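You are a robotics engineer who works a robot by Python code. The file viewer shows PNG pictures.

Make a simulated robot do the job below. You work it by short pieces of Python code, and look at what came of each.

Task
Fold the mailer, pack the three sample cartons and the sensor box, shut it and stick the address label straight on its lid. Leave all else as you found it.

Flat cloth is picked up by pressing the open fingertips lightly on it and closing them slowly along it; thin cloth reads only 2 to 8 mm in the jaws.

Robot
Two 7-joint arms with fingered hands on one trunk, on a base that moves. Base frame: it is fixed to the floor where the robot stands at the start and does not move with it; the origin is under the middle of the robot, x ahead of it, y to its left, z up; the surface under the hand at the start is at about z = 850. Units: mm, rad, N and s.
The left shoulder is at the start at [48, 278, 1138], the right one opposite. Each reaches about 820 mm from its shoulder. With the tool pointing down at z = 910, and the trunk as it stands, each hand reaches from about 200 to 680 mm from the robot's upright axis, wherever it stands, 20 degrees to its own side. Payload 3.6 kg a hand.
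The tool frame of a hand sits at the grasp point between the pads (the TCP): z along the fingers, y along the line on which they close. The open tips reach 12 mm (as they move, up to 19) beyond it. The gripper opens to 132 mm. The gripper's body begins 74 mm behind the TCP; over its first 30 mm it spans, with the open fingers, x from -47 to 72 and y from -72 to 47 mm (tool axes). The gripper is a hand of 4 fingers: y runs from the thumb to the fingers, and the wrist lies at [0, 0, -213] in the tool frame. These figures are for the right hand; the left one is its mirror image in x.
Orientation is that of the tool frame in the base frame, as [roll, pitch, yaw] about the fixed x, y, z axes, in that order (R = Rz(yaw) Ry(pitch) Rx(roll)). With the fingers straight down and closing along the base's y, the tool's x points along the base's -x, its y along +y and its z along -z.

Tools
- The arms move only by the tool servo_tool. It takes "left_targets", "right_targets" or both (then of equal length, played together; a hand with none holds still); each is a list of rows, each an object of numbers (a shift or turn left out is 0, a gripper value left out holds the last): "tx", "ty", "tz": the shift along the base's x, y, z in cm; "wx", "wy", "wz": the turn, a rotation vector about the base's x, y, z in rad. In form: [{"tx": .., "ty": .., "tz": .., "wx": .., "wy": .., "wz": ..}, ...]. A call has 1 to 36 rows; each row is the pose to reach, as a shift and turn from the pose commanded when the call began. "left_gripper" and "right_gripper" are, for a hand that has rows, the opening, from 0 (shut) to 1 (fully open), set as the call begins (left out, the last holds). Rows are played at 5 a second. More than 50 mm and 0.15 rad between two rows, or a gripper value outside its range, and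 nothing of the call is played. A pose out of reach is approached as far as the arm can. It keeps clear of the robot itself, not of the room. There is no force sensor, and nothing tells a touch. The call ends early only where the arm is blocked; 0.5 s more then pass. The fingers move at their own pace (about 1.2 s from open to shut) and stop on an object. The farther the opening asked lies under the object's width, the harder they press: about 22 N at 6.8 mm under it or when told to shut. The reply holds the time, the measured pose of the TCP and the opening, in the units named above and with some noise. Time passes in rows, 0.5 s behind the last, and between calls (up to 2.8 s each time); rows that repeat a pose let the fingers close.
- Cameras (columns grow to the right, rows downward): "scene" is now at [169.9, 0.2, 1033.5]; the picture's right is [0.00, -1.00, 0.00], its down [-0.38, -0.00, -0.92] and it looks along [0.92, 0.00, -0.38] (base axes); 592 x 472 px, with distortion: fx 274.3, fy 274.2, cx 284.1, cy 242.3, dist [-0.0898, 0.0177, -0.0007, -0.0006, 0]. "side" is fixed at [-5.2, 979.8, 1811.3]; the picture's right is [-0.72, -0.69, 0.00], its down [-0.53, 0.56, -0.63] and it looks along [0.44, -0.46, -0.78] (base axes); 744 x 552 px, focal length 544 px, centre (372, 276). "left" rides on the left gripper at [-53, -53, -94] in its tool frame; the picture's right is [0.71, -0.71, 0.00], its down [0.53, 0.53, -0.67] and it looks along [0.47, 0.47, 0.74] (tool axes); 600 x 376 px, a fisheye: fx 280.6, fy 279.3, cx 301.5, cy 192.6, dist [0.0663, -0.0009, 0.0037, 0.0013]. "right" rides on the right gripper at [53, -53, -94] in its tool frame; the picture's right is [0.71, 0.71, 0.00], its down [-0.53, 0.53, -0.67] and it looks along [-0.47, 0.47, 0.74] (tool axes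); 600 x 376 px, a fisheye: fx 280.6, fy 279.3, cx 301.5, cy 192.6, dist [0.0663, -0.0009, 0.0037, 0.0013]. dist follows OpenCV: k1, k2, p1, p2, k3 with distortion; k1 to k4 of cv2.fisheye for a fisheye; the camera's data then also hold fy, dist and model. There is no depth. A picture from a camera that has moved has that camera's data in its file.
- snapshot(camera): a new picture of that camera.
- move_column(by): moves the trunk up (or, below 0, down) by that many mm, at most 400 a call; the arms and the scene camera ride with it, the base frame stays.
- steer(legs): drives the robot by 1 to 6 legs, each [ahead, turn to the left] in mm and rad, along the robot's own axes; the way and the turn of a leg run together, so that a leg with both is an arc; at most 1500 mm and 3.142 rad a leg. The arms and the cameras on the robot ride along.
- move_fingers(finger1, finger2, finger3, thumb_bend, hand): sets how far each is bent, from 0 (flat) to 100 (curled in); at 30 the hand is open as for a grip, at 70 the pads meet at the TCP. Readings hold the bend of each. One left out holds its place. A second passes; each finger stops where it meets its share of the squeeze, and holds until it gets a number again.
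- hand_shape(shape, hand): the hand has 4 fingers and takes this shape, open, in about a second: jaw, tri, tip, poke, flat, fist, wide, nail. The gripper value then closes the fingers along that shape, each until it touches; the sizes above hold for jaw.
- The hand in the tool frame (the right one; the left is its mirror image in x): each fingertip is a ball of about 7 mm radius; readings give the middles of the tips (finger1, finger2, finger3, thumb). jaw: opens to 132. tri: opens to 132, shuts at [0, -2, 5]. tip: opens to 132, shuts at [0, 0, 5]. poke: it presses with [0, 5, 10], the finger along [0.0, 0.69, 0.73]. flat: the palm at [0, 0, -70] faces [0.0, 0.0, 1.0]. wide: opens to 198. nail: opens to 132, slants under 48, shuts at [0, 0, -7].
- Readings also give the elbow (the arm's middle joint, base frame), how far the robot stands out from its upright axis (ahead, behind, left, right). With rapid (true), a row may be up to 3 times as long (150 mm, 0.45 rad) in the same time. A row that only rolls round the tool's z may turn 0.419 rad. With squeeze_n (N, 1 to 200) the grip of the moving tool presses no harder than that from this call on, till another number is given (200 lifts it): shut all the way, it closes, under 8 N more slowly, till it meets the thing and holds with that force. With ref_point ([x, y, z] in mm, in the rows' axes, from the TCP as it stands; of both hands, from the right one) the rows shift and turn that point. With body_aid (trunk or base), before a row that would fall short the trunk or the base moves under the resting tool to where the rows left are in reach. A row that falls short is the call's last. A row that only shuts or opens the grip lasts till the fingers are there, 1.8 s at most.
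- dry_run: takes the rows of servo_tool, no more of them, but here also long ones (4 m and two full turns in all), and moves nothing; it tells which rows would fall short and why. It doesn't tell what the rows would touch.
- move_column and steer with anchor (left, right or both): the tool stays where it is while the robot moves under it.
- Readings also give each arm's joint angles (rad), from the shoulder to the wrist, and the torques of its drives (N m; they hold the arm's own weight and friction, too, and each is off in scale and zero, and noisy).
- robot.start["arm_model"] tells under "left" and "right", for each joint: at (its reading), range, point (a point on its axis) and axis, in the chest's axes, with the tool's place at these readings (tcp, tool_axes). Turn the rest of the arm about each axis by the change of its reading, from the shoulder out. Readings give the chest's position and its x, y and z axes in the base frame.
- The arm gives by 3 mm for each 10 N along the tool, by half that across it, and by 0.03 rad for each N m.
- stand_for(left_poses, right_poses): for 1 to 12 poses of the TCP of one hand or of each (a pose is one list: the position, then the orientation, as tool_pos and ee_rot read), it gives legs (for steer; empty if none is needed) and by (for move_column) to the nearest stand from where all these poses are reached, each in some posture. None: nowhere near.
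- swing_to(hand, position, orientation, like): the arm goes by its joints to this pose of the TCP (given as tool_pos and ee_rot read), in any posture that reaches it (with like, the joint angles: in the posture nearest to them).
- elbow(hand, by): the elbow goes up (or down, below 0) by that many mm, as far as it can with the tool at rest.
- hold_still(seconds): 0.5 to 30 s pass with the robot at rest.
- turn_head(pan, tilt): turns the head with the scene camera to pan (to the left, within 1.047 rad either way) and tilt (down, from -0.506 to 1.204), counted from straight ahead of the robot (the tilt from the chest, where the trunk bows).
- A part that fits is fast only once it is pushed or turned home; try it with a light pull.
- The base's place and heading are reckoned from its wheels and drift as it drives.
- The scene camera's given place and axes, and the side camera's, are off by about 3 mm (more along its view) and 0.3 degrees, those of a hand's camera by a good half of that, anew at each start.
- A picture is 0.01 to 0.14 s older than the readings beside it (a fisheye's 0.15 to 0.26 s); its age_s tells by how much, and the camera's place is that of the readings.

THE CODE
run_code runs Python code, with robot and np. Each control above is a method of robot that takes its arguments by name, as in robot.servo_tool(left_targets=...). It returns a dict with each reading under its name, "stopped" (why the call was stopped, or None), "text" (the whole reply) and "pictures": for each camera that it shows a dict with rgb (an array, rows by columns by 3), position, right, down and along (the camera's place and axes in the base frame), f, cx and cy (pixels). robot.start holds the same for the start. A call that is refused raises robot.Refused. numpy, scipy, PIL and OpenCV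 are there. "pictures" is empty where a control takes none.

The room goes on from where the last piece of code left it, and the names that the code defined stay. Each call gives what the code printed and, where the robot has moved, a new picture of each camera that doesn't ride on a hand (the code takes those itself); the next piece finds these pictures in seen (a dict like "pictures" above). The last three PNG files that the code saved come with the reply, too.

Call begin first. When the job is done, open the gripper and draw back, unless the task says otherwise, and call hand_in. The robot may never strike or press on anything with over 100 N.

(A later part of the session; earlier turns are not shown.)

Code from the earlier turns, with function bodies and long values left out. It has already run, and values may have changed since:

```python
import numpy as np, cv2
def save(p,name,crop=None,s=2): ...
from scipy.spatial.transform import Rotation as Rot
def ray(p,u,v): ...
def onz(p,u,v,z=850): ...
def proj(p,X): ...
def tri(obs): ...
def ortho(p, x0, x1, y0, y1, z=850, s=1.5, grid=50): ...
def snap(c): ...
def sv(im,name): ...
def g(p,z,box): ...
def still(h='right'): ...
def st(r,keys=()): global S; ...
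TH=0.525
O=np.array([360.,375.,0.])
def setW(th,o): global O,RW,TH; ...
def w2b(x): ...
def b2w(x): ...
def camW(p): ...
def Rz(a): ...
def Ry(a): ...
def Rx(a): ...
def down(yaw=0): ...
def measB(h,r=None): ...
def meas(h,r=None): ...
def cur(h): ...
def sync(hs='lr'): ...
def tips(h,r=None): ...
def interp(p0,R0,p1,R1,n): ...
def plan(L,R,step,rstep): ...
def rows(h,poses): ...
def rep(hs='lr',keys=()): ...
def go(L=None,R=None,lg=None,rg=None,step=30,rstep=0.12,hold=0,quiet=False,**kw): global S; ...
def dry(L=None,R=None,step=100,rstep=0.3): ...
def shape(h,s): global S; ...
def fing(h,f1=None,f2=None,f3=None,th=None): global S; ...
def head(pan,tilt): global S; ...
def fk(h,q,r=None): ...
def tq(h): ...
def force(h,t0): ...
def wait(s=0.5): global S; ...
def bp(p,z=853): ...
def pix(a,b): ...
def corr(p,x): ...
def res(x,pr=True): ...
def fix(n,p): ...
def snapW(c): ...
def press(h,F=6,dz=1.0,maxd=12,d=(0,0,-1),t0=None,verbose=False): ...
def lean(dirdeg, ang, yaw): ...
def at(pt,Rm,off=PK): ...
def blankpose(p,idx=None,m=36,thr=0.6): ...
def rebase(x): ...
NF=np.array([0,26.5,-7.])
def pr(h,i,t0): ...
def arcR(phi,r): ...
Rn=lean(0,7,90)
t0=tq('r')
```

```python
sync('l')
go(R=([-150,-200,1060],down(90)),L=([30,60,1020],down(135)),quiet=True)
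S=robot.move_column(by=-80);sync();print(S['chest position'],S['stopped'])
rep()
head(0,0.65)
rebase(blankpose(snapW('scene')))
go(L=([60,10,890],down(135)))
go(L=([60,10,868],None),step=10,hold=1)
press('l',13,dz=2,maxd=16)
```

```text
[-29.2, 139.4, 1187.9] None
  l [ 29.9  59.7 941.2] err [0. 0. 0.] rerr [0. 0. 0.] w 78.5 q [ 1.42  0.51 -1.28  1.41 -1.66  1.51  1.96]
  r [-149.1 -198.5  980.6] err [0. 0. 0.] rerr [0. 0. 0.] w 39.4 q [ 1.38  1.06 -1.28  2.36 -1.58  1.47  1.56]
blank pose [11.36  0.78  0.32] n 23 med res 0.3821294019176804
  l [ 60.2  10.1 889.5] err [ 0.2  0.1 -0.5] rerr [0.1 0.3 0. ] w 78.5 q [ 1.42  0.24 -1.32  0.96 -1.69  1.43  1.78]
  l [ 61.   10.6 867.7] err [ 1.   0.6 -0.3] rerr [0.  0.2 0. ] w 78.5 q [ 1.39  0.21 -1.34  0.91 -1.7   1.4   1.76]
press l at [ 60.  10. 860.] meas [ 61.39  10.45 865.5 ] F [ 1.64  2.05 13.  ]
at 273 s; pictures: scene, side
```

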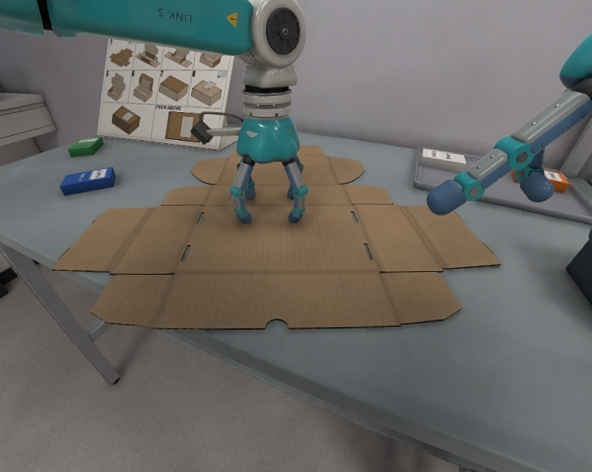

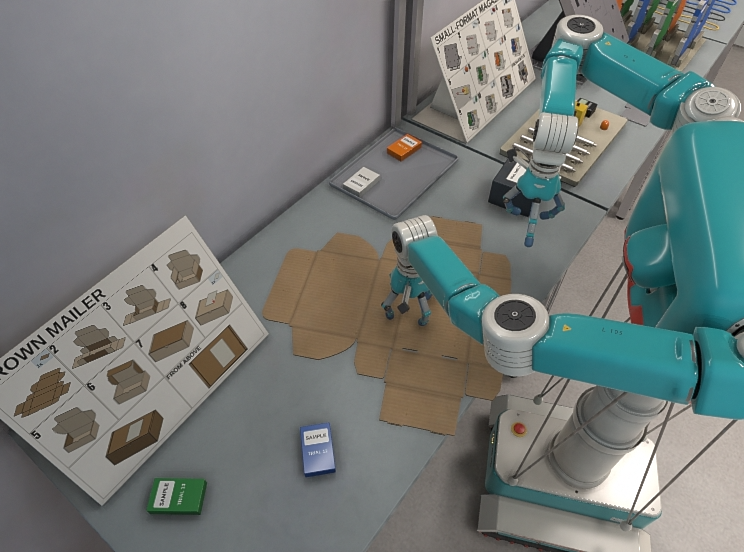

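```python
Rn=lean(0,7,90)
go(R=at([-166,-30,900],Rn,NF),quiet=True)
go(R=at([-166,-30,862],Rn,NF),step=15,hold=1)
t0=tq('r')
go(R=at([-166,-30,855.5],Rn,NF),step=3,quiet=True);pr('r',1,t0);print(tips('r'))
for i in range(10):
    go(R=(cur('r')[0]+[2,0,0],None),quiet=True);pr('r',1,t0)
    if force('r',t0)[0]<-7.5: break
for i in range(5):
    go(R=(cur('r')[0]+[0.15*i,0,3],None),quiet=True);pr('r',1,t0)
save(snapW('right'),'a.png',(150,50,500,300),2)
```

```text
r [-138.2  -31.4  858.3] err [ 0.6 -1.4  0. ] rerr [-0.2  0.4 -0. ] w 39.4 q [ 1.33  0.4  -1.5   1.91 -1.98  1.44  1.8 ]
[-138.84  -30.    851.78] [-164.38  -29.89  855.94] [ 0.09 -1.56  2.6 ] [0.1, 26.0, -6.8]
[[-138.8  -125.45  860.05]
 [-164.38  -29.89  855.94]
 [-138.45   65.16  859.97]
 [-112.96  -29.81  862.25]]
[-136.84  -30.    851.78] [-162.35  -31.17  856.84] [-0.97 -0.59  0.89] [0.1, 26.0, -6.8]
[-134.84  -30.    851.78] [-161.36  -29.84  855.64] [-0.23 -0.13  0.87] [0.1, 26.0, -6.8]
[-132.84  -30.    851.78] [-158.81  -28.66  856.75] [-0.56 -1.35  3.13] [0.1, 26.0, -6.8]
[-130.84  -30.    851.78] [-160.05  -28.17  856.56] [-1.66 -2.29  4.05] [-0.1, 27.6, -6.4]
[-128.84  -30.    851.78] [-159.14  -29.98  855.52] [-3.33 -1.7   2.71] [-0.1, 27.6, -6.4]
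[-126.84  -30.    851.78] [-156.64  -29.49  856.86] [-3.84 -0.24  5.06] [-0.2, 28.1, -6.8]
[-124.84  -30.    851.78] [-156.7   -29.04  856.37] [-7.44 -2.76  8.74] [-0.5, 28.8, -5.9]
[-122.84  -30.    851.78] [-156.23  -29.81  856.32] [-9.13 -0.8   7.12] [-0.5, 28.8, -5.9]
[-122.84  -30.    854.78] [-156.23  -30.55  855.61] [-8.62 -2.2   2.83] [0.1, 29.0, -4.4]
[-122.69  -30.    857.78] [-151.74  -32.72  859.95] [-6.17 -1.02 -0.53] [0.3, 25.9, -5.6]
[-122.39  -30.    860.78] [-151.87  -31.45  863.74] [-7.56 -2.49 -1.35] [-0.5, 25.6, -7.9]
[-121.94  -30.    863.78] [-150.37  -32.18  865.71] [-7.2  -2.88 -1.01] [0.1, 26.9, -6.5]
[-121.34  -30.    866.78] [-143.2   -29.65  870.41] [-0.02 -0.66  0.02] [-0.1, 24.0, -7.9]
at 286 s; pictures: scene, side, a.png
```

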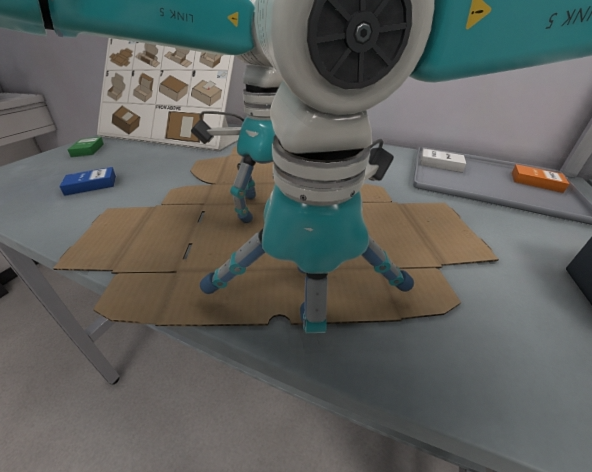

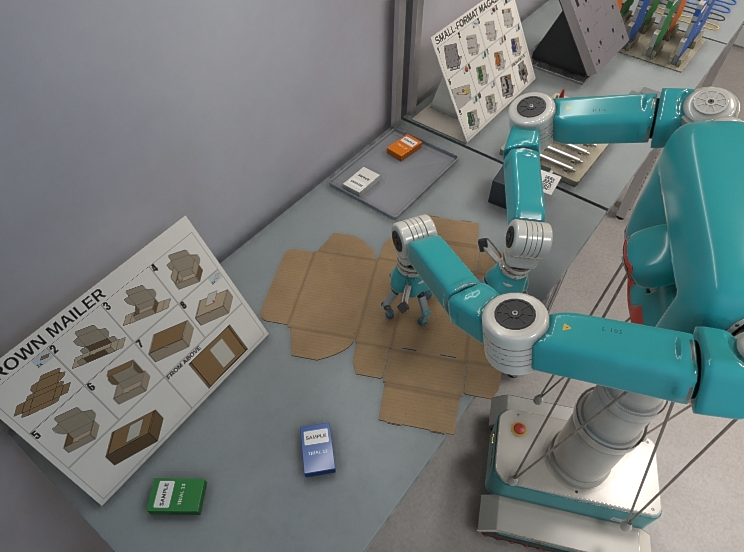

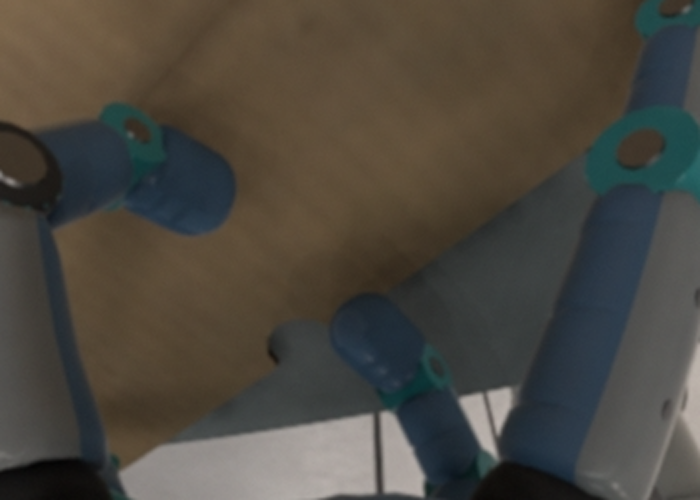

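```python
go(R=[(cur('r')[0]+[-10,0,40],None),([-130,-170,960],down(130))],quiet=True)
shape('r','poke')
go(R=[(None,down(200)),(None,down(270))],L=(cur('l')[0]+[0,0,-4],None))
rebase(blankpose(snapW('scene')))
PK=np.array([0,1.5,4.7])
Rn=lean(0,-12,270)
go(R=at([-165,-30,900],Rn,PK),quiet=True)
go(R=at([-165,-30,863],Rn,PK),step=15,hold=1)
t0=tq('r')
go(R=at([-165,-30,856],Rn,PK),step=3,quiet=True);pr('r',3,t0)
for i in range(10):
    go(R=(cur('r')[0]+[2,0,0],None),quiet=True);pr('r',3,t0)
    if force('r',t0)[0]<-7.5: break
c0=cur('r')[0]+Rn@PK;print(c0)
def arcF(phi,r,g,b=-30):
    phi,g=np.radians([phi,g]);return np.array([-76.5-r*np.cos(phi)-7.5*np.cos(g),b,851.5+r*np.sin(phi)-7.5*np.sin(g)])
r0=-76.5-6.5-c0[0];print(r0)
wp=[at(arcF(phi,r0,-30+(ln+12)),lean(0,ln,270),PK) for phi,ln in [(3,-5),(6,2),(9,9),(12,15),(16,20),(21,23),(27,25),(33,25),(40,25)]]
go(R=wp,step=10,rstep=0.14);pr('r',3,t0)
save(snapW('right'),'a.png')
```

```text
l [ 62.2   9.1 865.1] err [ 2.2 -0.9  9.1] rerr [-0.2 -0.   0. ] w 78.0 q [ 1.4   0.21 -1.34  0.9  -1.7   1.39  1.75]
  r [-129.5 -170.9  958.9] err [ 0.5 -0.9 -1.1] rerr [ 0.3 -0.5 -0. ] w 0.0 q [ 1.46  0.95 -1.4   2.2  -1.6   1.4  -1.61]
blank pose [ 4.8  -0.83  0.65] n 25 med res 0.44131218462481314
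  r [-165.4  -31.2  867.4] err [ 0.  -1.2 -0.5] rerr [ 0.  -0.3  0.2] w 0.0 q [ 1.37  0.42 -1.49  1.78 -1.58  1.36 -1.57]
[-165.49  -30.    860.91] [-164.8   -30.12  857.62] [-0.49 -1.24  5.57] [0.2, -0.1, 5.0]
[-163.49  -30.    860.91] [-165.51  -29.41  857.22] [-2.24 -1.11  6.93] [0.4, -0.9, 6.2]
[-161.49  -30.    860.91] [-161.56  -29.44  857.01] [-1.71 -1.16  5.67] [0.0, 0.5, 5.2]
[-159.49  -30.    860.91] [-158.35  -29.95  857.92] [-1.84  0.32  5.27] [0.0, 1.4, 5.0]
[-157.49  -30.    860.91] [-158.51  -30.34  857.08] [-2.27  0.8   5.83] [-0.1, -0.2, 6.6]
[-155.49  -30.    860.91] [-159.34  -29.86  858.26] [-2.87 -0.58  8.32] [-0.1, -2.2, 5.5]
[-153.49  -30.    860.91] [-155.04  -30.37  858.  ] [-3.71 -1.69  5.97] [0.1, -1.4, 5.3]
[-151.49  -30.    860.91] [-154.33  -28.72  858.3 ] [-4.85 -1.59  6.77] [0.3, -1.4, 5.2]
[-149.49  -30.    860.91] [-151.92  -29.52  857.55] [-5.29 -1.3   7.07] [0.2, -0.1, 6.0]
[-147.49  -30.    860.91] [-151.25  -29.74  856.8 ] [-5.83 -2.76  7.89] [0.5, -1.2, 6.8]
[-145.49  -30.    860.91] [-151.34  -29.16  857.43] [-7.86 -0.36  6.93] [-0.3, -2.2, 7.3]
[-145.  -30.  856.]
62.00000000000031
  r [-133.4  -29.9  894.2] err [1.4 0.1 0.1] rerr [ 0.2 -0.2  0.1] w 0.0 q [ 1.52  0.38 -1.64  2.1  -2.2   1.48 -1.04]
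[-134.78  -30.    894.06] [-130.54  -29.94  890.46] [-0.8  -0.45  2.56] [-0.1, 1.0, 4.6]
at 308 s; pictures: scene, side, a.png
```

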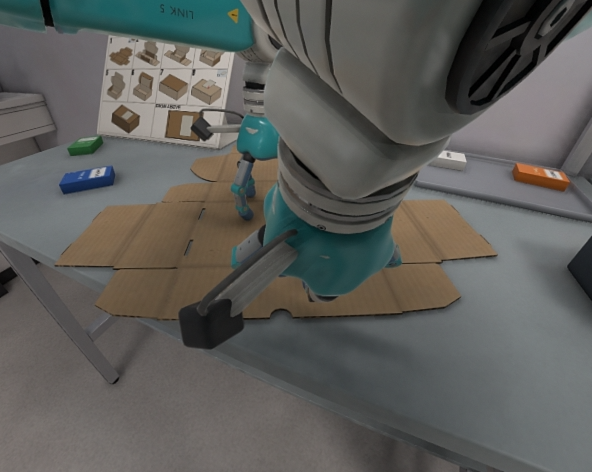

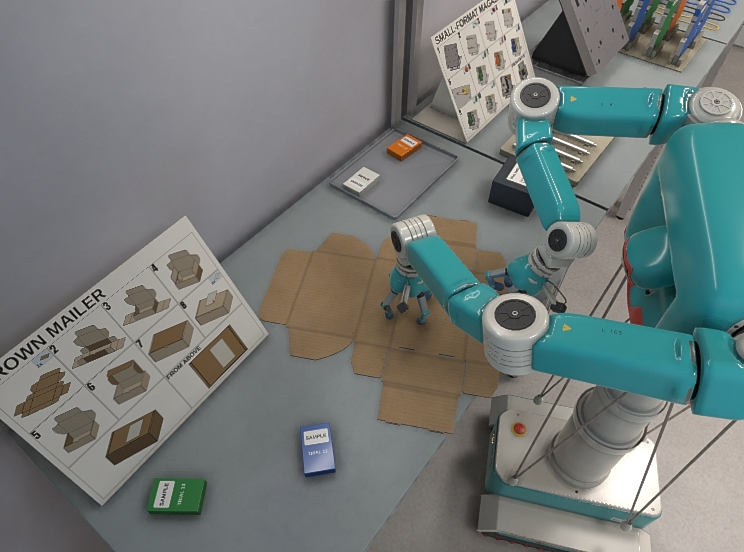

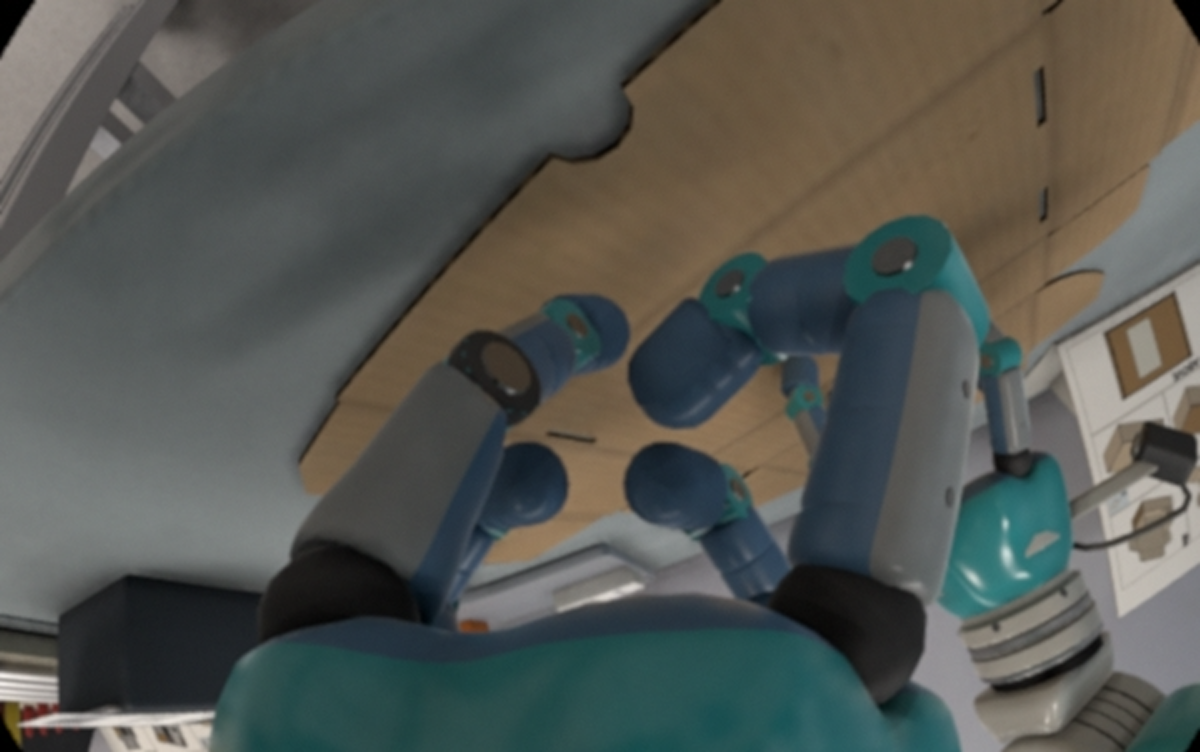

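```python
go(R=([-120,-190,960],down(270)),quiet=True)
go(L=(cur('l')[0]+[0,0,2],None),quiet=True)
go(L=(cur('l')[0]+[-50,0,0],None),step=6)
go(L=(cur('l')[0]+[0,0,40],None),step=10,quiet=True)
go(L=([-100,220,980],down(45)),quiet=True)
I=snapW('scene')
setW(TH,w2b([-42,0,0]))
rebase(blankpose(snapW('scene')))
print(TH,O,b2w([-35.5,142.1,0]))
sv(ortho(snapW('scene'),-220,120,-300,300,z=851,s=2),'a.png')
```

```text
l [  9.3  10.9 867.8] err [4.  0.7 9.8] rerr [-0.2 -0.1  0.2] w 78.5 q [ 1.36  0.32 -1.36  1.23 -1.74  1.4   1.98]
blank pose [ 7.55 -3.47  0.99] n 6 med res 1.7252160992868184
0.5902658996487304 [342.85 375.92   0.  ] [-444.47   16.32    0.  ]
at 317 s; pictures: scene, side, a.png
```

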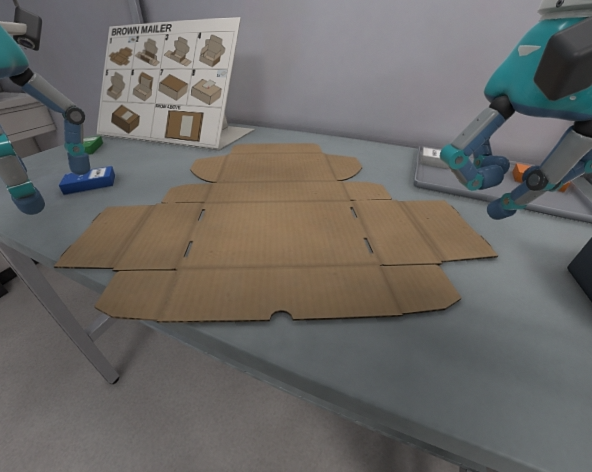

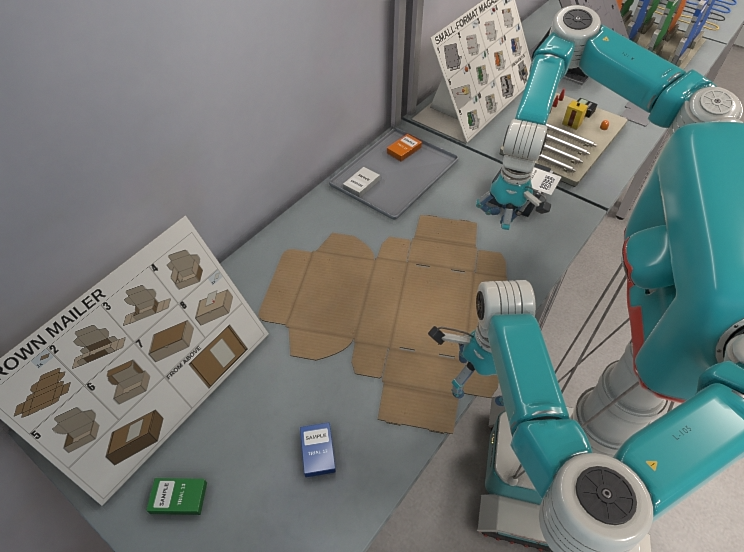

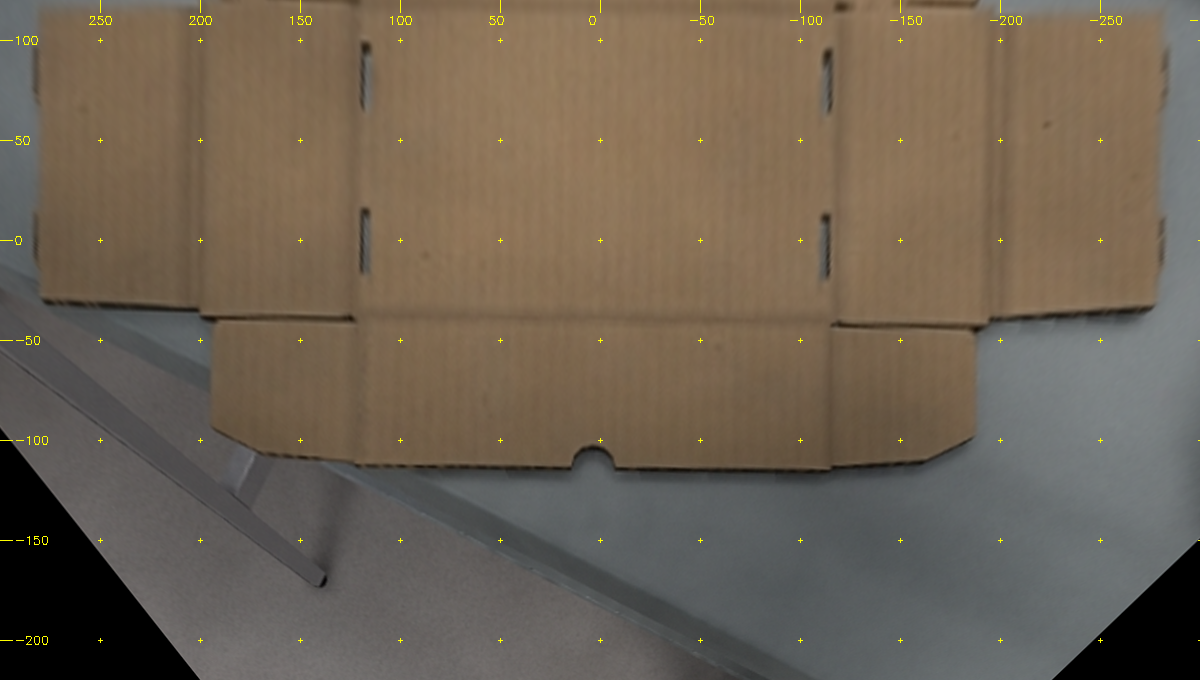

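```python
setW(TH-np.radians(0.9),w2b([37,3,0]))
rebase(blankpose(snapW('scene')))
shape('r','jaw');shape('l','jaw')
go(L=([98,240,930],down(135)),R=([98,-240,930],down(135)),lg=0,rg=0,hold=3)
go(L=([98,240,866],None),R=([98,-240,866],None),step=15,hold=1)
go(L=([98,240,862],None),R=([98,-240,862],None),step=2,hold=1)
print(tips('l'),tips('r'))
go(L=([25,240,862],None),R=([25,-240,862],None),step=6)
go(L=([30,240,940],None),R=([30,-240,940],None),quiet=True)
setW(TH,w2b([-58,0,0]))
rebase(blankpose(snapW('scene')))
print(TH,O,b2w([-35.5,142.1,0]))
sv(ortho(snapW('scene'),-220,120,-300,300,z=851,s=1.5),'a.png')
```

```text
blank pose [ 0.83 -0.9   0.26] n 25 med res 0.39953953820691623
  l [ 99.  241.6 929.3] err [ 1.   1.6 -0.7] rerr [-0.3 -0.1  0.1] w 0.1 q [ 1.33  0.78 -1.28  1.19 -1.61  1.45  1.48]
  r [  99.9 -239.1  929.7] err [ 1.9  0.9 -0.3] rerr [-0.1 -0.3 -0.2] w 0.1 q [ 1.47  0.68 -1.51  1.05 -1.44  1.35 -0.17]
  l [ 97.7 240.2 864.9] err [-0.3  0.2 -1.1] rerr [-0.3 -0.1  0.1] w 0.1 q [ 1.25  0.71 -1.32  1.1  -1.66  1.34  1.45]
  r [ 100.2 -240.3  865.2] err [ 2.2 -0.3 -0.8] rerr [-0.1 -0.3 -0.2] w 0.1 q [ 1.37  0.6  -1.53  0.95 -1.48  1.25 -0.21]
  l [ 97.3 240.3 864.4] err [-0.7  0.3  2.4] rerr [-0.3 -0.3  0.2] w 0.1 q [ 1.25  0.7  -1.32  1.1  -1.66  1.34  1.45]
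  r [  99.9 -239.9  864. ] err [1.9 0.1 2. ] rerr [ 0.  -0.3 -0.2] w 0.1 q [ 1.37  0.6  -1.53  0.95 -1.48  1.25 -0.21]
[[ 93.5  243.25 858.26]
 [ 93.95 236.61 858.3 ]
 [101.16 236.36 859.54]
 [101.27 244.   859.2 ]] [[ 103.04 -242.87  857.32]
 [  95.88 -244.19  859.27]
 [  97.26 -237.05  857.28]
 [ 104.33 -235.52  857.43]]
  l [ 27.7 240.2 864.4] err [2.7 0.2 2.4] rerr [-0.3 -0.4  0.2] w 0.1 q [ 1.18  0.89 -1.33  1.53 -1.72  1.32  1.7 ]
  r [  27.4 -239.2  865.3] err [2.4 0.8 3.3] rerr [ 0.1 -0.6 -0. ] w 0.1 q [ 1.36  0.81 -1.57  1.44 -1.57  1.19  0.08]
blank pose [ 3.65 -0.26 -0.19] n 26 med res 0.3158176383554405
0.5757847571422195 [327.76 368.74   0.  ] [-428.09    7.69    0.  ]
at 331 s; pictures: scene, side, a.png
```

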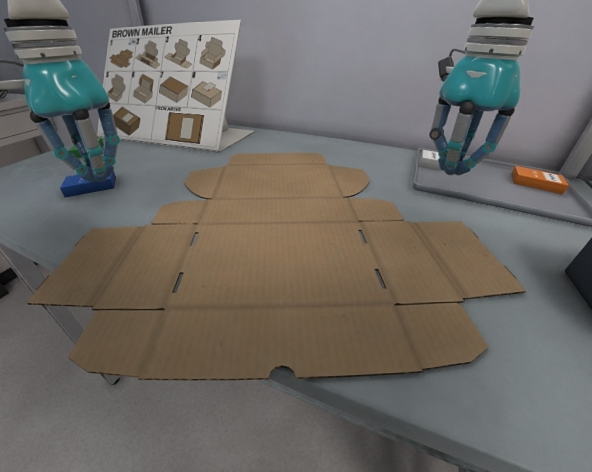

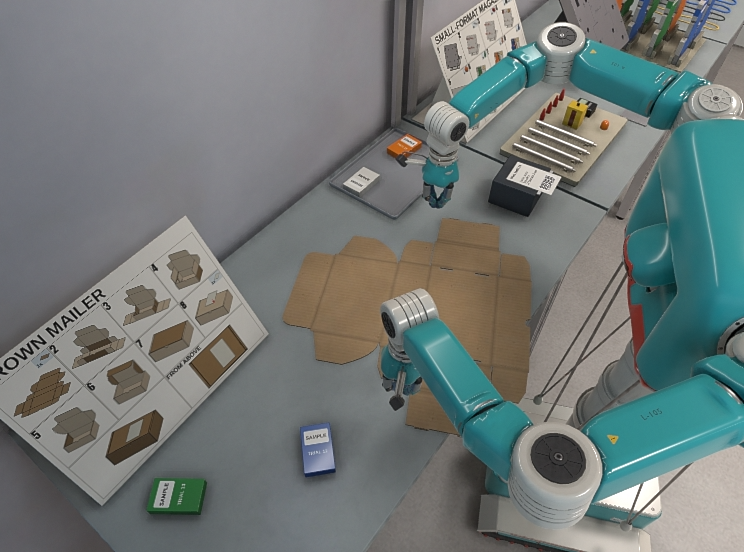

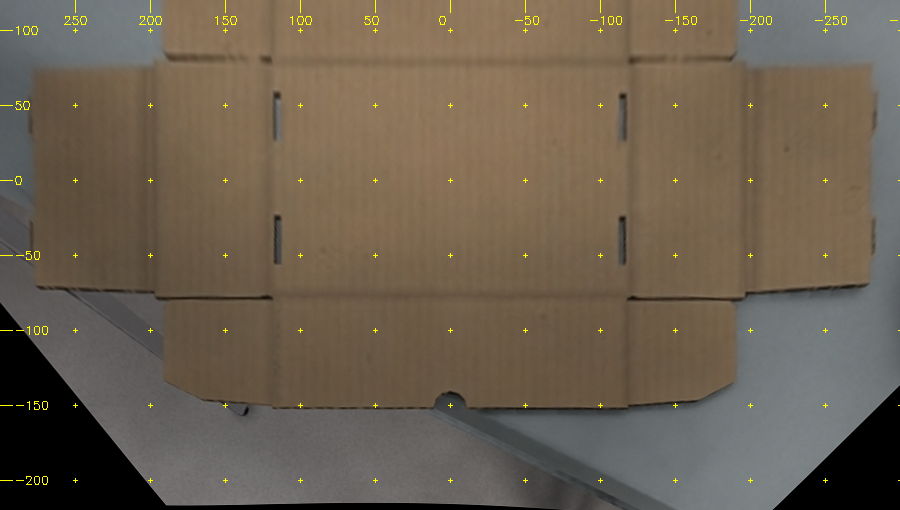

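```python
def Hm(p,ax,ang):
    T=np.eye(4);Rm=Rot.from_rotvec(np.array(ax,float)*np.radians(ang)).as_matrix();p=np.array(p,float);T[:3,:3]=Rm;T[:3,3]=p-Rm@p;return T
ANG=dict(F=0,B=0,lid=0,tuck=0,eFL=0,eFR=0,eBL=0,eBR=0,wL=0,wR=0,sL=0,sR=0,tL=0,tR=0,iL=0,iR=0)
def model(A,pose=(0,0,0)):
    T0=np.eye(4);T0[:3,:3]=Rz(pose[2]);T0[:3,3]=[pose[0],pose[1],851.5];P={}
    def add(n,T,pts): P[n]=np.array([[a,b,0,1] for a,b in pts],float)@T.T[:,:3]
    add('base',T0,[(-76.5,120),(76.5,120),(76.5,-120),(-76.5,-120)])
    TF=T0@Hm([-76.5,0,0],[0,1,0],A['F']);add('F',TF,[(-76.5,116.5),(-151,116.5),(-151,-116.5),(-76.5,-116.5)])
    TB=T0@Hm([76.5,0,0],[0,-1,0],A['B']);add('B',TB,[(76.5,116.5),(151,116.5),(151,-116.5),(76.5,-116.5)])
    TL=TB@Hm([151,0,0],[0,-1,0],A['lid']);add('lid',TL,[(151,109),(301,109),(301,-109),(151,-109)])
    TT=TL@Hm([301,0,0],[0,-1,0],A['tuck']);add('tuck',TT,[(301,105),(358,105),(370,93),(370,-93),(358,-105),(301,-105)])
    for s,n in((1,'L'),(-1,'R')):
        ear=[(80.5,116.5),(80.5,189),(134,189),(146,163),(149.5,116.5)]
        add('eF'+n,TF@Hm([0,s*116.5,0],[s,0,0],A['eF'+n]),[(-a,s*b) for a,b in ear])
        add('eB'+n,TB@Hm([0,s*116.5,0],[s,0,0],A['eB'+n]),[(a,s*b) for a,b in ear])
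        add('w'+n,TL@Hm([0,s*109,0],[s,0,0],A['w'+n]),[(a,s*b) for a,b in[(155,109),(159,128),(175,150),(195,166),(217,176),(271,176),(295,109)]])
        T1=T0@Hm([0,s*120,0],[s,0,0],A['s'+n]);add('s'+n,T1,[(a,s*b) for a,b in[(-78,120),(-78,194.5),(78,194.5),(78,120)]])
        T2=T1@Hm([0,s*194.5,0],[s,0,0],A['t'+n]);add('t'+n,T2,[(a,s*b) for a,b in[(-73.5,194.5),(-73.5,203),(73.5,203),(73.5,194.5)]])
        T3=T2@Hm([0,s*203,0],[s,0,0],A['i'+n]);add('i'+n,T3,[(a,s*b) for a,b in[(-73.5,203),(-71,275),(71,275),(73.5,203)]])
    return P
def over(p,A=None,pose=(0,0,0),crop=None,s=2,only=None):
    A=A or ANG;im=p['rgb'];x0=y0=0
    if crop: im=im[crop[1]:crop[3],crop[0]:crop[2]];x0,y0=crop[:2]
    im=cv2.resize(np.ascontiguousarray(im),None,fx=s,fy=s,interpolation=cv2.INTER_CUBIC)
    for n,pts in model(A,pose).items():
        if only and n not in only: continue
        q=np.vstack([np.linspace(a,b,8) for a,b in zip(pts,np.roll(pts,-1,0))]);uv=(proj(p,q)-[x0,y0]+0.5)*s-0.5
        if np.abs(uv).max()<1e4: cv2.polylines(im,[np.round(uv*8).astype(np.int32)],True,(0,255,0),1,cv2.LINE_AA,3)
    return im
shape('l','poke')
go(R=([30,-25,900],down(135)),rg=0.6,hold=2,quiet=True)
go(R=([30,-25,868],None),step=10,hold=1,quiet=True)
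press('r',14,dz=2,maxd=16)
go(L=[([-120,200,950],down(45)),([-150,130,930],down(-45)),at([-172,60,900],lean(0,12,-90),PK)],quiet=True)
Rn=lean(0,12,-90)
go(L=[at([-172,60,836],Rn,PK),at([-146,60,836],Rn,PK)],step=10,hold=1)
tl0=tq('l')
def faceF(phi,r,b,off=8.5):
    ph=np.radians(phi);return np.array([-76.5-r*np.cos(ph)-off*np.sin(ph),b,851.5+r*np.sin(ph)-off*np.cos(ph)])
for phi in (0,10,20,30,45,60,75,90):
    go(L=at(faceF(phi,66,60),Rn,PK),step=6,quiet=True);print(phi,end=' ');pr('l',3,tl0)
pa=snapW('side');pb=snapW('scene')
A=dict(ANG,F=90)
sv(over(pa,A,crop=(260,180,580,460),s=3),'a.png')
```

```text
press r at [ 30. -25. 860.] meas [ 29.99 -24.04 866.3 ] F [-1.61 -2.87 15.12]
  l [-146.7   59.4  839.8] err [ 1.7 -0.6 -0.5] rerr [ 0.3 -0.2  0.5] w 0.1 q [ 1.37  0.44 -1.73  2.19 -2.18  1.4  -0.96]
0 [-144.94   60.    847.29] [-143.66   60.93  839.3 ] [-0.48  0.53 -0.89] [0.5, -0.7, 6.5]
10 [-145.42   60.    858.88] [-144.91   60.55  852.4 ] [-0.12 -0.19 -3.48] [0.8, -1.4, 4.2]
20 [-143.87   60.    870.37] [-140.85   59.6   861.59] [-0.49  0.75 -2.25] [-0.1, 0.3, 5.5]
30 [-140.35   60.    881.42] [-138.04   60.27  872.99] [ 0.08  0.03 -6.11] [-0.1, 0.3, 5.5]
45 [-131.62   60.    896.44] [-131.68   59.78  887.01] [-2.22  0.55 -4.61] [-0.9, -1.6, 6.7]
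60 [-119.31   60.    908.69] [-118.52   60.59  900.23] [-3.82  0.88 -4.13] [-0.3, -1.4, 5.4]
75 [-104.24   60.    917.34] [-103.47   60.13  909.32] [-4.67  0.67 -3.92] [-0.1, -0.5, 5.6]
90 [-87.44  60.   921.79] [-86.75  61.66 915.58] [-4.96  0.38 -4.58] [0.6, 0.4, 4.2]
at 357 s; pictures: scene, side, a.png
```

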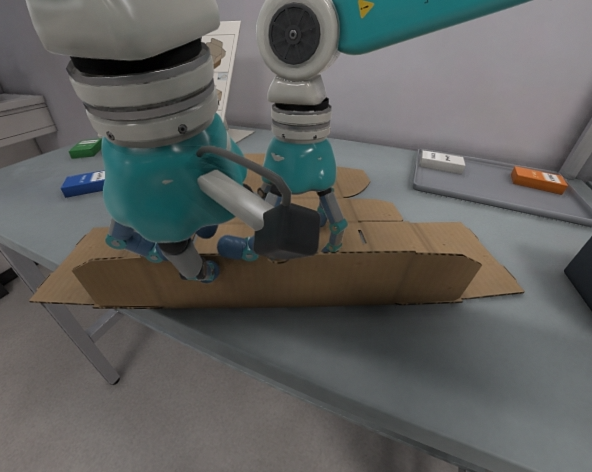

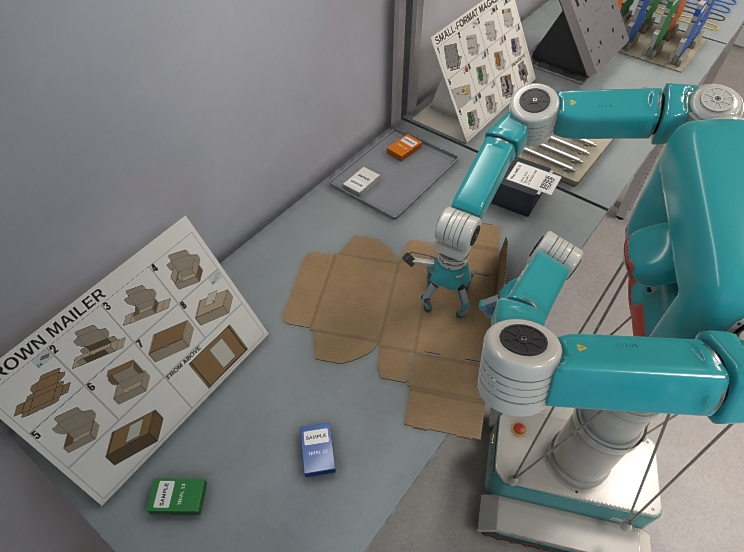

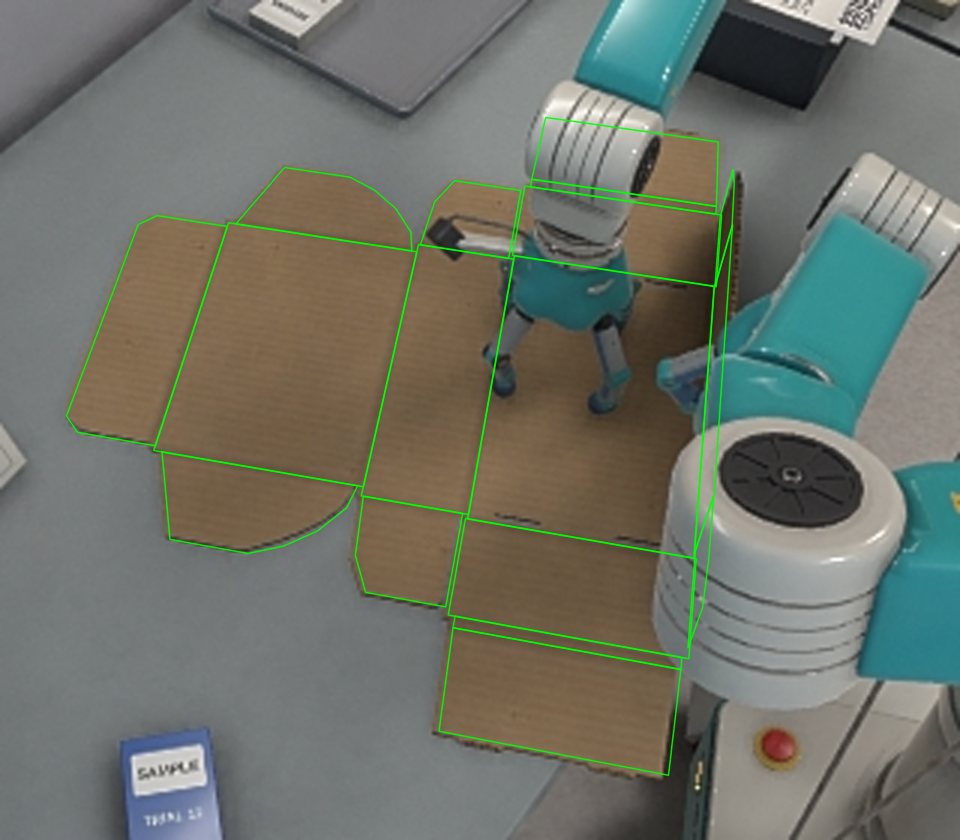

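```python
for phi in (80,70,60,50,40,30):
    go(L=at(faceF(phi,66,60),Rn,PK),step=6,quiet=True);print(phi,end=' ');pr('l',3,tl0)
pa=snapW('side');pb=snapW('scene')
sv(np.vstack([over(pb,dict(ANG,F=f_),crop=(250,200,592,400),s=2.5,only=['F','eFR','base']) for f_ in (45,60)]),'a.png')
```

```text
80 [-98.78  60.   919.31] [-96.37  61.09 913.21] [-2.73  0.34 -1.79] [0.3, 2.0, 4.0]
70 [-109.51   60.    914.9 ] [-107.     60.64  908.95] [-1.28  0.06 -1.95] [0.0, 0.7, 4.7]
60 [-119.31   60.    908.69] [-116.61   60.54  900.22] [-0.88  0.23 -0.1 ] [-0.6, 0.4, 5.9]
50 [-127.88   60.    900.88] [-126.58   61.87  893.6 ] [-0.    0.44  0.3 ] [-0.1, -0.1, 5.3]
40 [-134.97   60.    891.7 ] [-133.33   59.93  883.1 ] [ 0.15  0.   -0.62] [-0.1, -0.1, 5.3]
30 [-140.35   60.    881.42] [-138.58   60.82  873.2 ] [0.67 0.45 1.6 ] [-0.1, -0.1, 5.3]
at 362 s; pictures: scene, side, a.png
```

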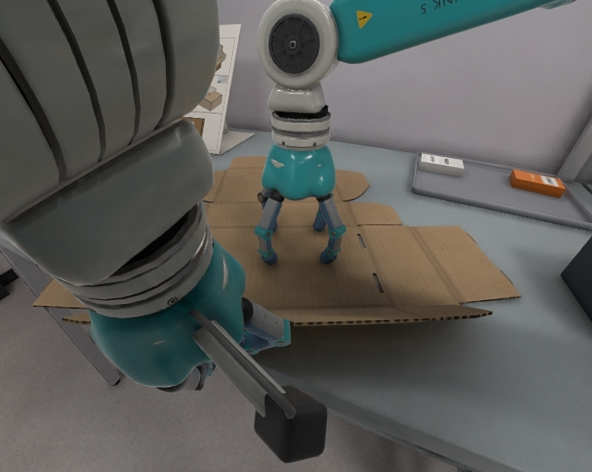

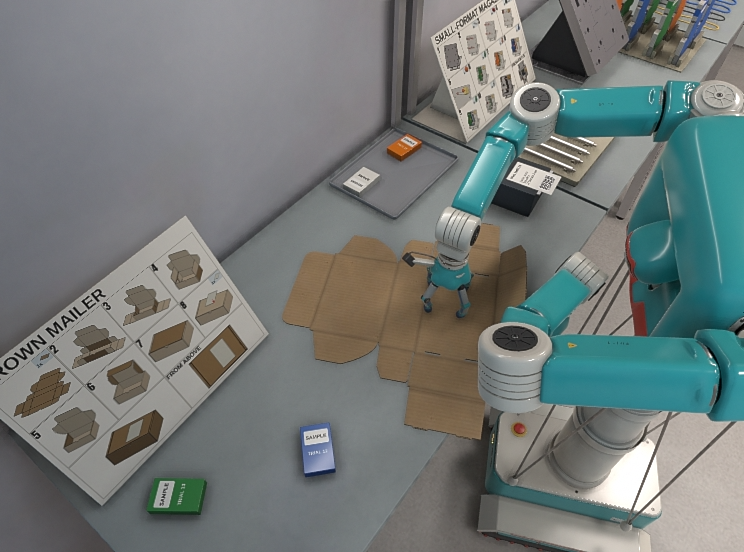

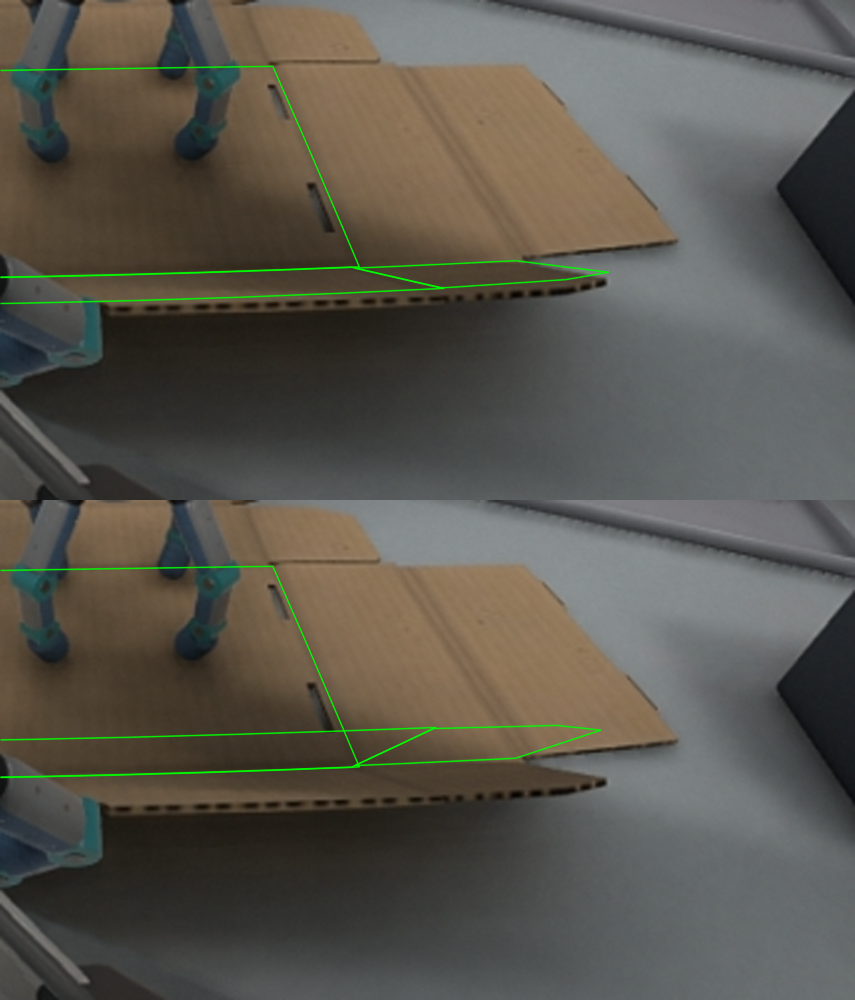

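```python
go(R=[(cur('r')[0]+[0,0,20],None),([58,-30,880],None),([58,-30,868],None)],step=15,hold=1,quiet=True)
press('r',18,dz=2,maxd=16)
rebase(blankpose(snapW('scene'),idx=[0,1,2,3,4,5,8,9,11,13,15,16,18,19,22,23]))
for phi in (45,60,75,90,105,120,130,140):
    go(L=at(faceF(phi,65,50),Rn,PK),step=8,quiet=True);print(phi,end=' ');pr('l',3,tl0)
pb=snapW('scene');pa=snapW('side')
a1=over(pb,dict(ANG,F=135),crop=(250,150,592,350),s=2.5,only=['F','eFR','base'])
for phi in (125,110,100,90,80,70,60):
    go(L=at(faceF(phi,65,50),Rn,PK),step=8,quiet=True);print(phi,end=' ');pr('l',3,tl0)
pb=snapW('scene')
sv(np.vstack([a1,over(pb,dict(ANG,F=80),crop=(250,150,592,350),s=2.5,only=['F','eFR','base'])]),'a.png')
```

```text
press r at [ 58. -30. 856.] meas [ 59.1  -29.71 865.7 ] F [-4.   -4.07 22.54]
blank pose [ 0.51  0.16 -0.23] n 9 med res 0.5437587754727033
45 [-130.92   50.    895.74] [-130.38   52.19  889.2 ] [0.02 0.76 0.55] [-0.1, -0.1, 5.3]
60 [-118.81   50.    907.83] [-118.79   48.96  900.57] [-1.24  0.25 -1.05] [-1.2, -1.2, 5.8]
75 [-103.98   50.    916.37] [-105.09   48.11  910.27] [-2.91  0.95 -1.6 ] [-1.2, -1.2, 5.8]
90 [-87.44  50.   920.79] [-87.41  49.43 913.79] [-4.77  0.35 -2.64] [-0.5, 0.3, 5.8]
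105 [-70.33  50.   920.77] [-72.3   49.75 913.04] [-5.75  0.74 -4.59] [0.1, -0.9, 5.6]
120 [-53.81  50.   916.33] [-52.12  48.31 910.76] [-6.14  0.81 -3.16] [0.6, 1.6, 5.3]
130 [-43.67  50.   911.04] [-45.71  47.94 907.62] [-6.7   0.26 -0.73] [-0.5, 0.1, 4.3]
140 [-34.62  50.   904.08] [-36.64  47.81 901.62] [-8.3   1.07  2.35] [-0.5, 0.1, 4.3]
125 [-48.62  50.   913.91] [-45.83  50.44 909.08] [-3.92 -0.71 -2.48] [0.3, 1.7, 5.2]
110 [-64.7   50.   919.77] [-62.43  51.49 913.85] [-1.19 -0.18 -1.89] [0.6, 1.1, 4.9]
100 [-76.03  50.   921.27] [-73.95  49.98 914.72] [-2.21  0.28 -2.8 ] [-0.3, 0.1, 4.7]
90 [-87.44  50.   920.79] [-86.21  48.82 914.53] [-0.81  0.78 -0.76] [-0.3, 0.1, 4.7]
80 [-98.6   50.   918.32] [-97.48  50.74 912.03] [-0.72  0.53 -0.56] [-0.3, 0.1, 4.7]
70 [-109.16   50.    913.96] [-107.52   48.99  907.43] [-0.55  0.64  0.11] [-0.3, 0.1, 4.7]
60 [-118.81   50.    907.83] [-117.23   50.35  901.23] [-0.25  0.23 -0.71] [-0.3, 0.1, 4.7]
at 383 s; pictures: scene, side, a.png
```

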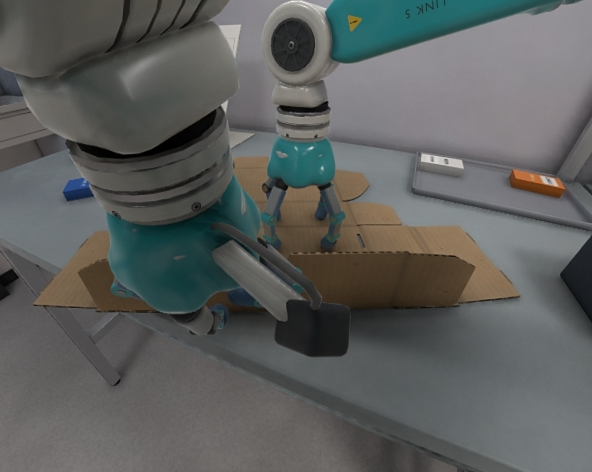

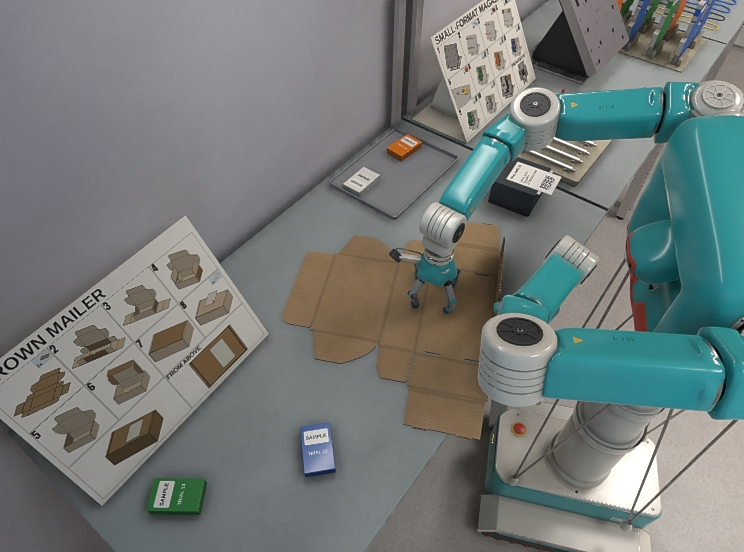

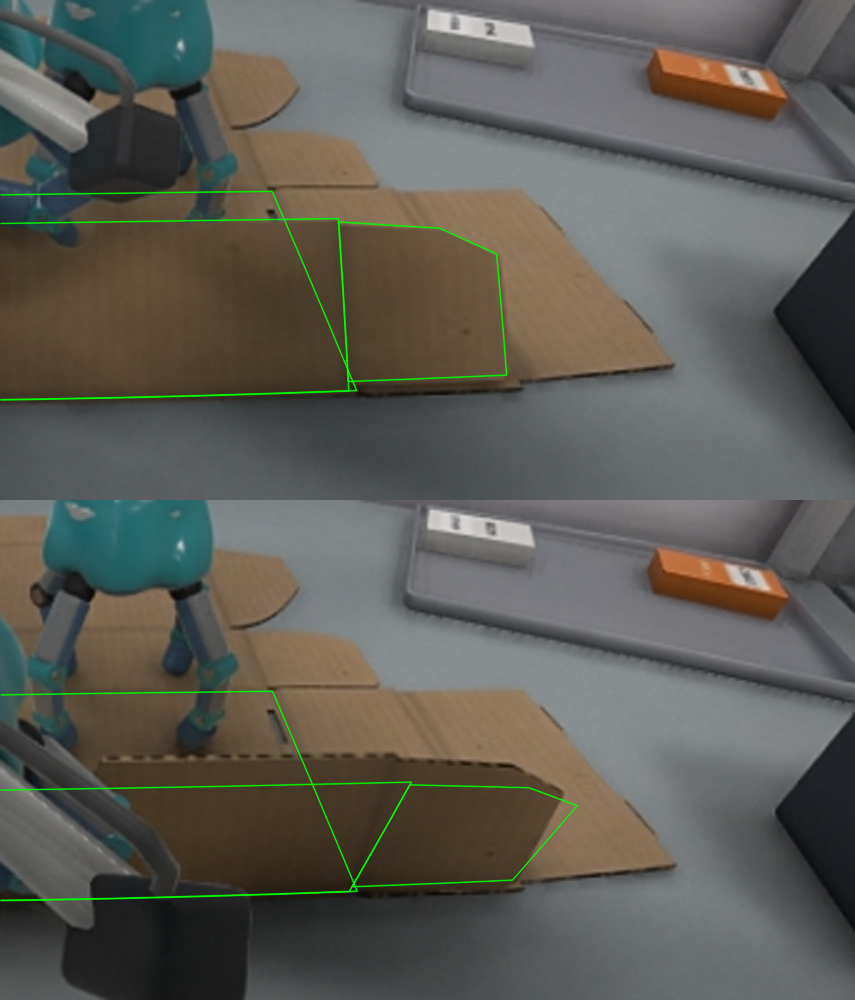

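```python
go(L=[(cur('l')[0]+[-10,0,70],None),([-130,170,1040],down(0)),([-110,250,1060],down(90))],R=[(cur('r')[0]+[0,0,100],None),([-40,-150,1040],None),([-110,-250,1060],down(90))],quiet=True)
shape('l','jaw')
xb=blankpose(snapW('scene'),idx=[0,2,4,5,8,9,11,12,13,14,15,16,17,18,19,20,21,22,23]);rebase(xb)
xs=blankpose(snapW('side'),idx=[0,2,4,5,8,9,11,12,13,14,15,16,17,18,19,20,21,22,23])
pb=snapW('scene');sv(over(pb,dict(ANG,F=90),s=2),'a.png')
S=robot.steer(legs=[[-110,0],[0,1.145],[266,0],[0,-1.597]]);sync();st(S,['robot x, y, heading'])
```

```text
blank pose [ 1.11  0.62 -0.22] n 18 med res 0.4383978366548149
blank pose [-0.33  0.63 -0.11] n 17 med res 0.5432266682898756
t=402 stop=None
 l [112.6, 653.9, 1058.4] [3.141, -0.005, -1.453] w=131.7
 r [172.7, 157.6, 1058.8] [3.139, -0.002, -1.454] w=79.0
 robot x, y, heading: [-176.1, 372.5, 0.091]
at 402 s; pictures: scene, side, a.png
```

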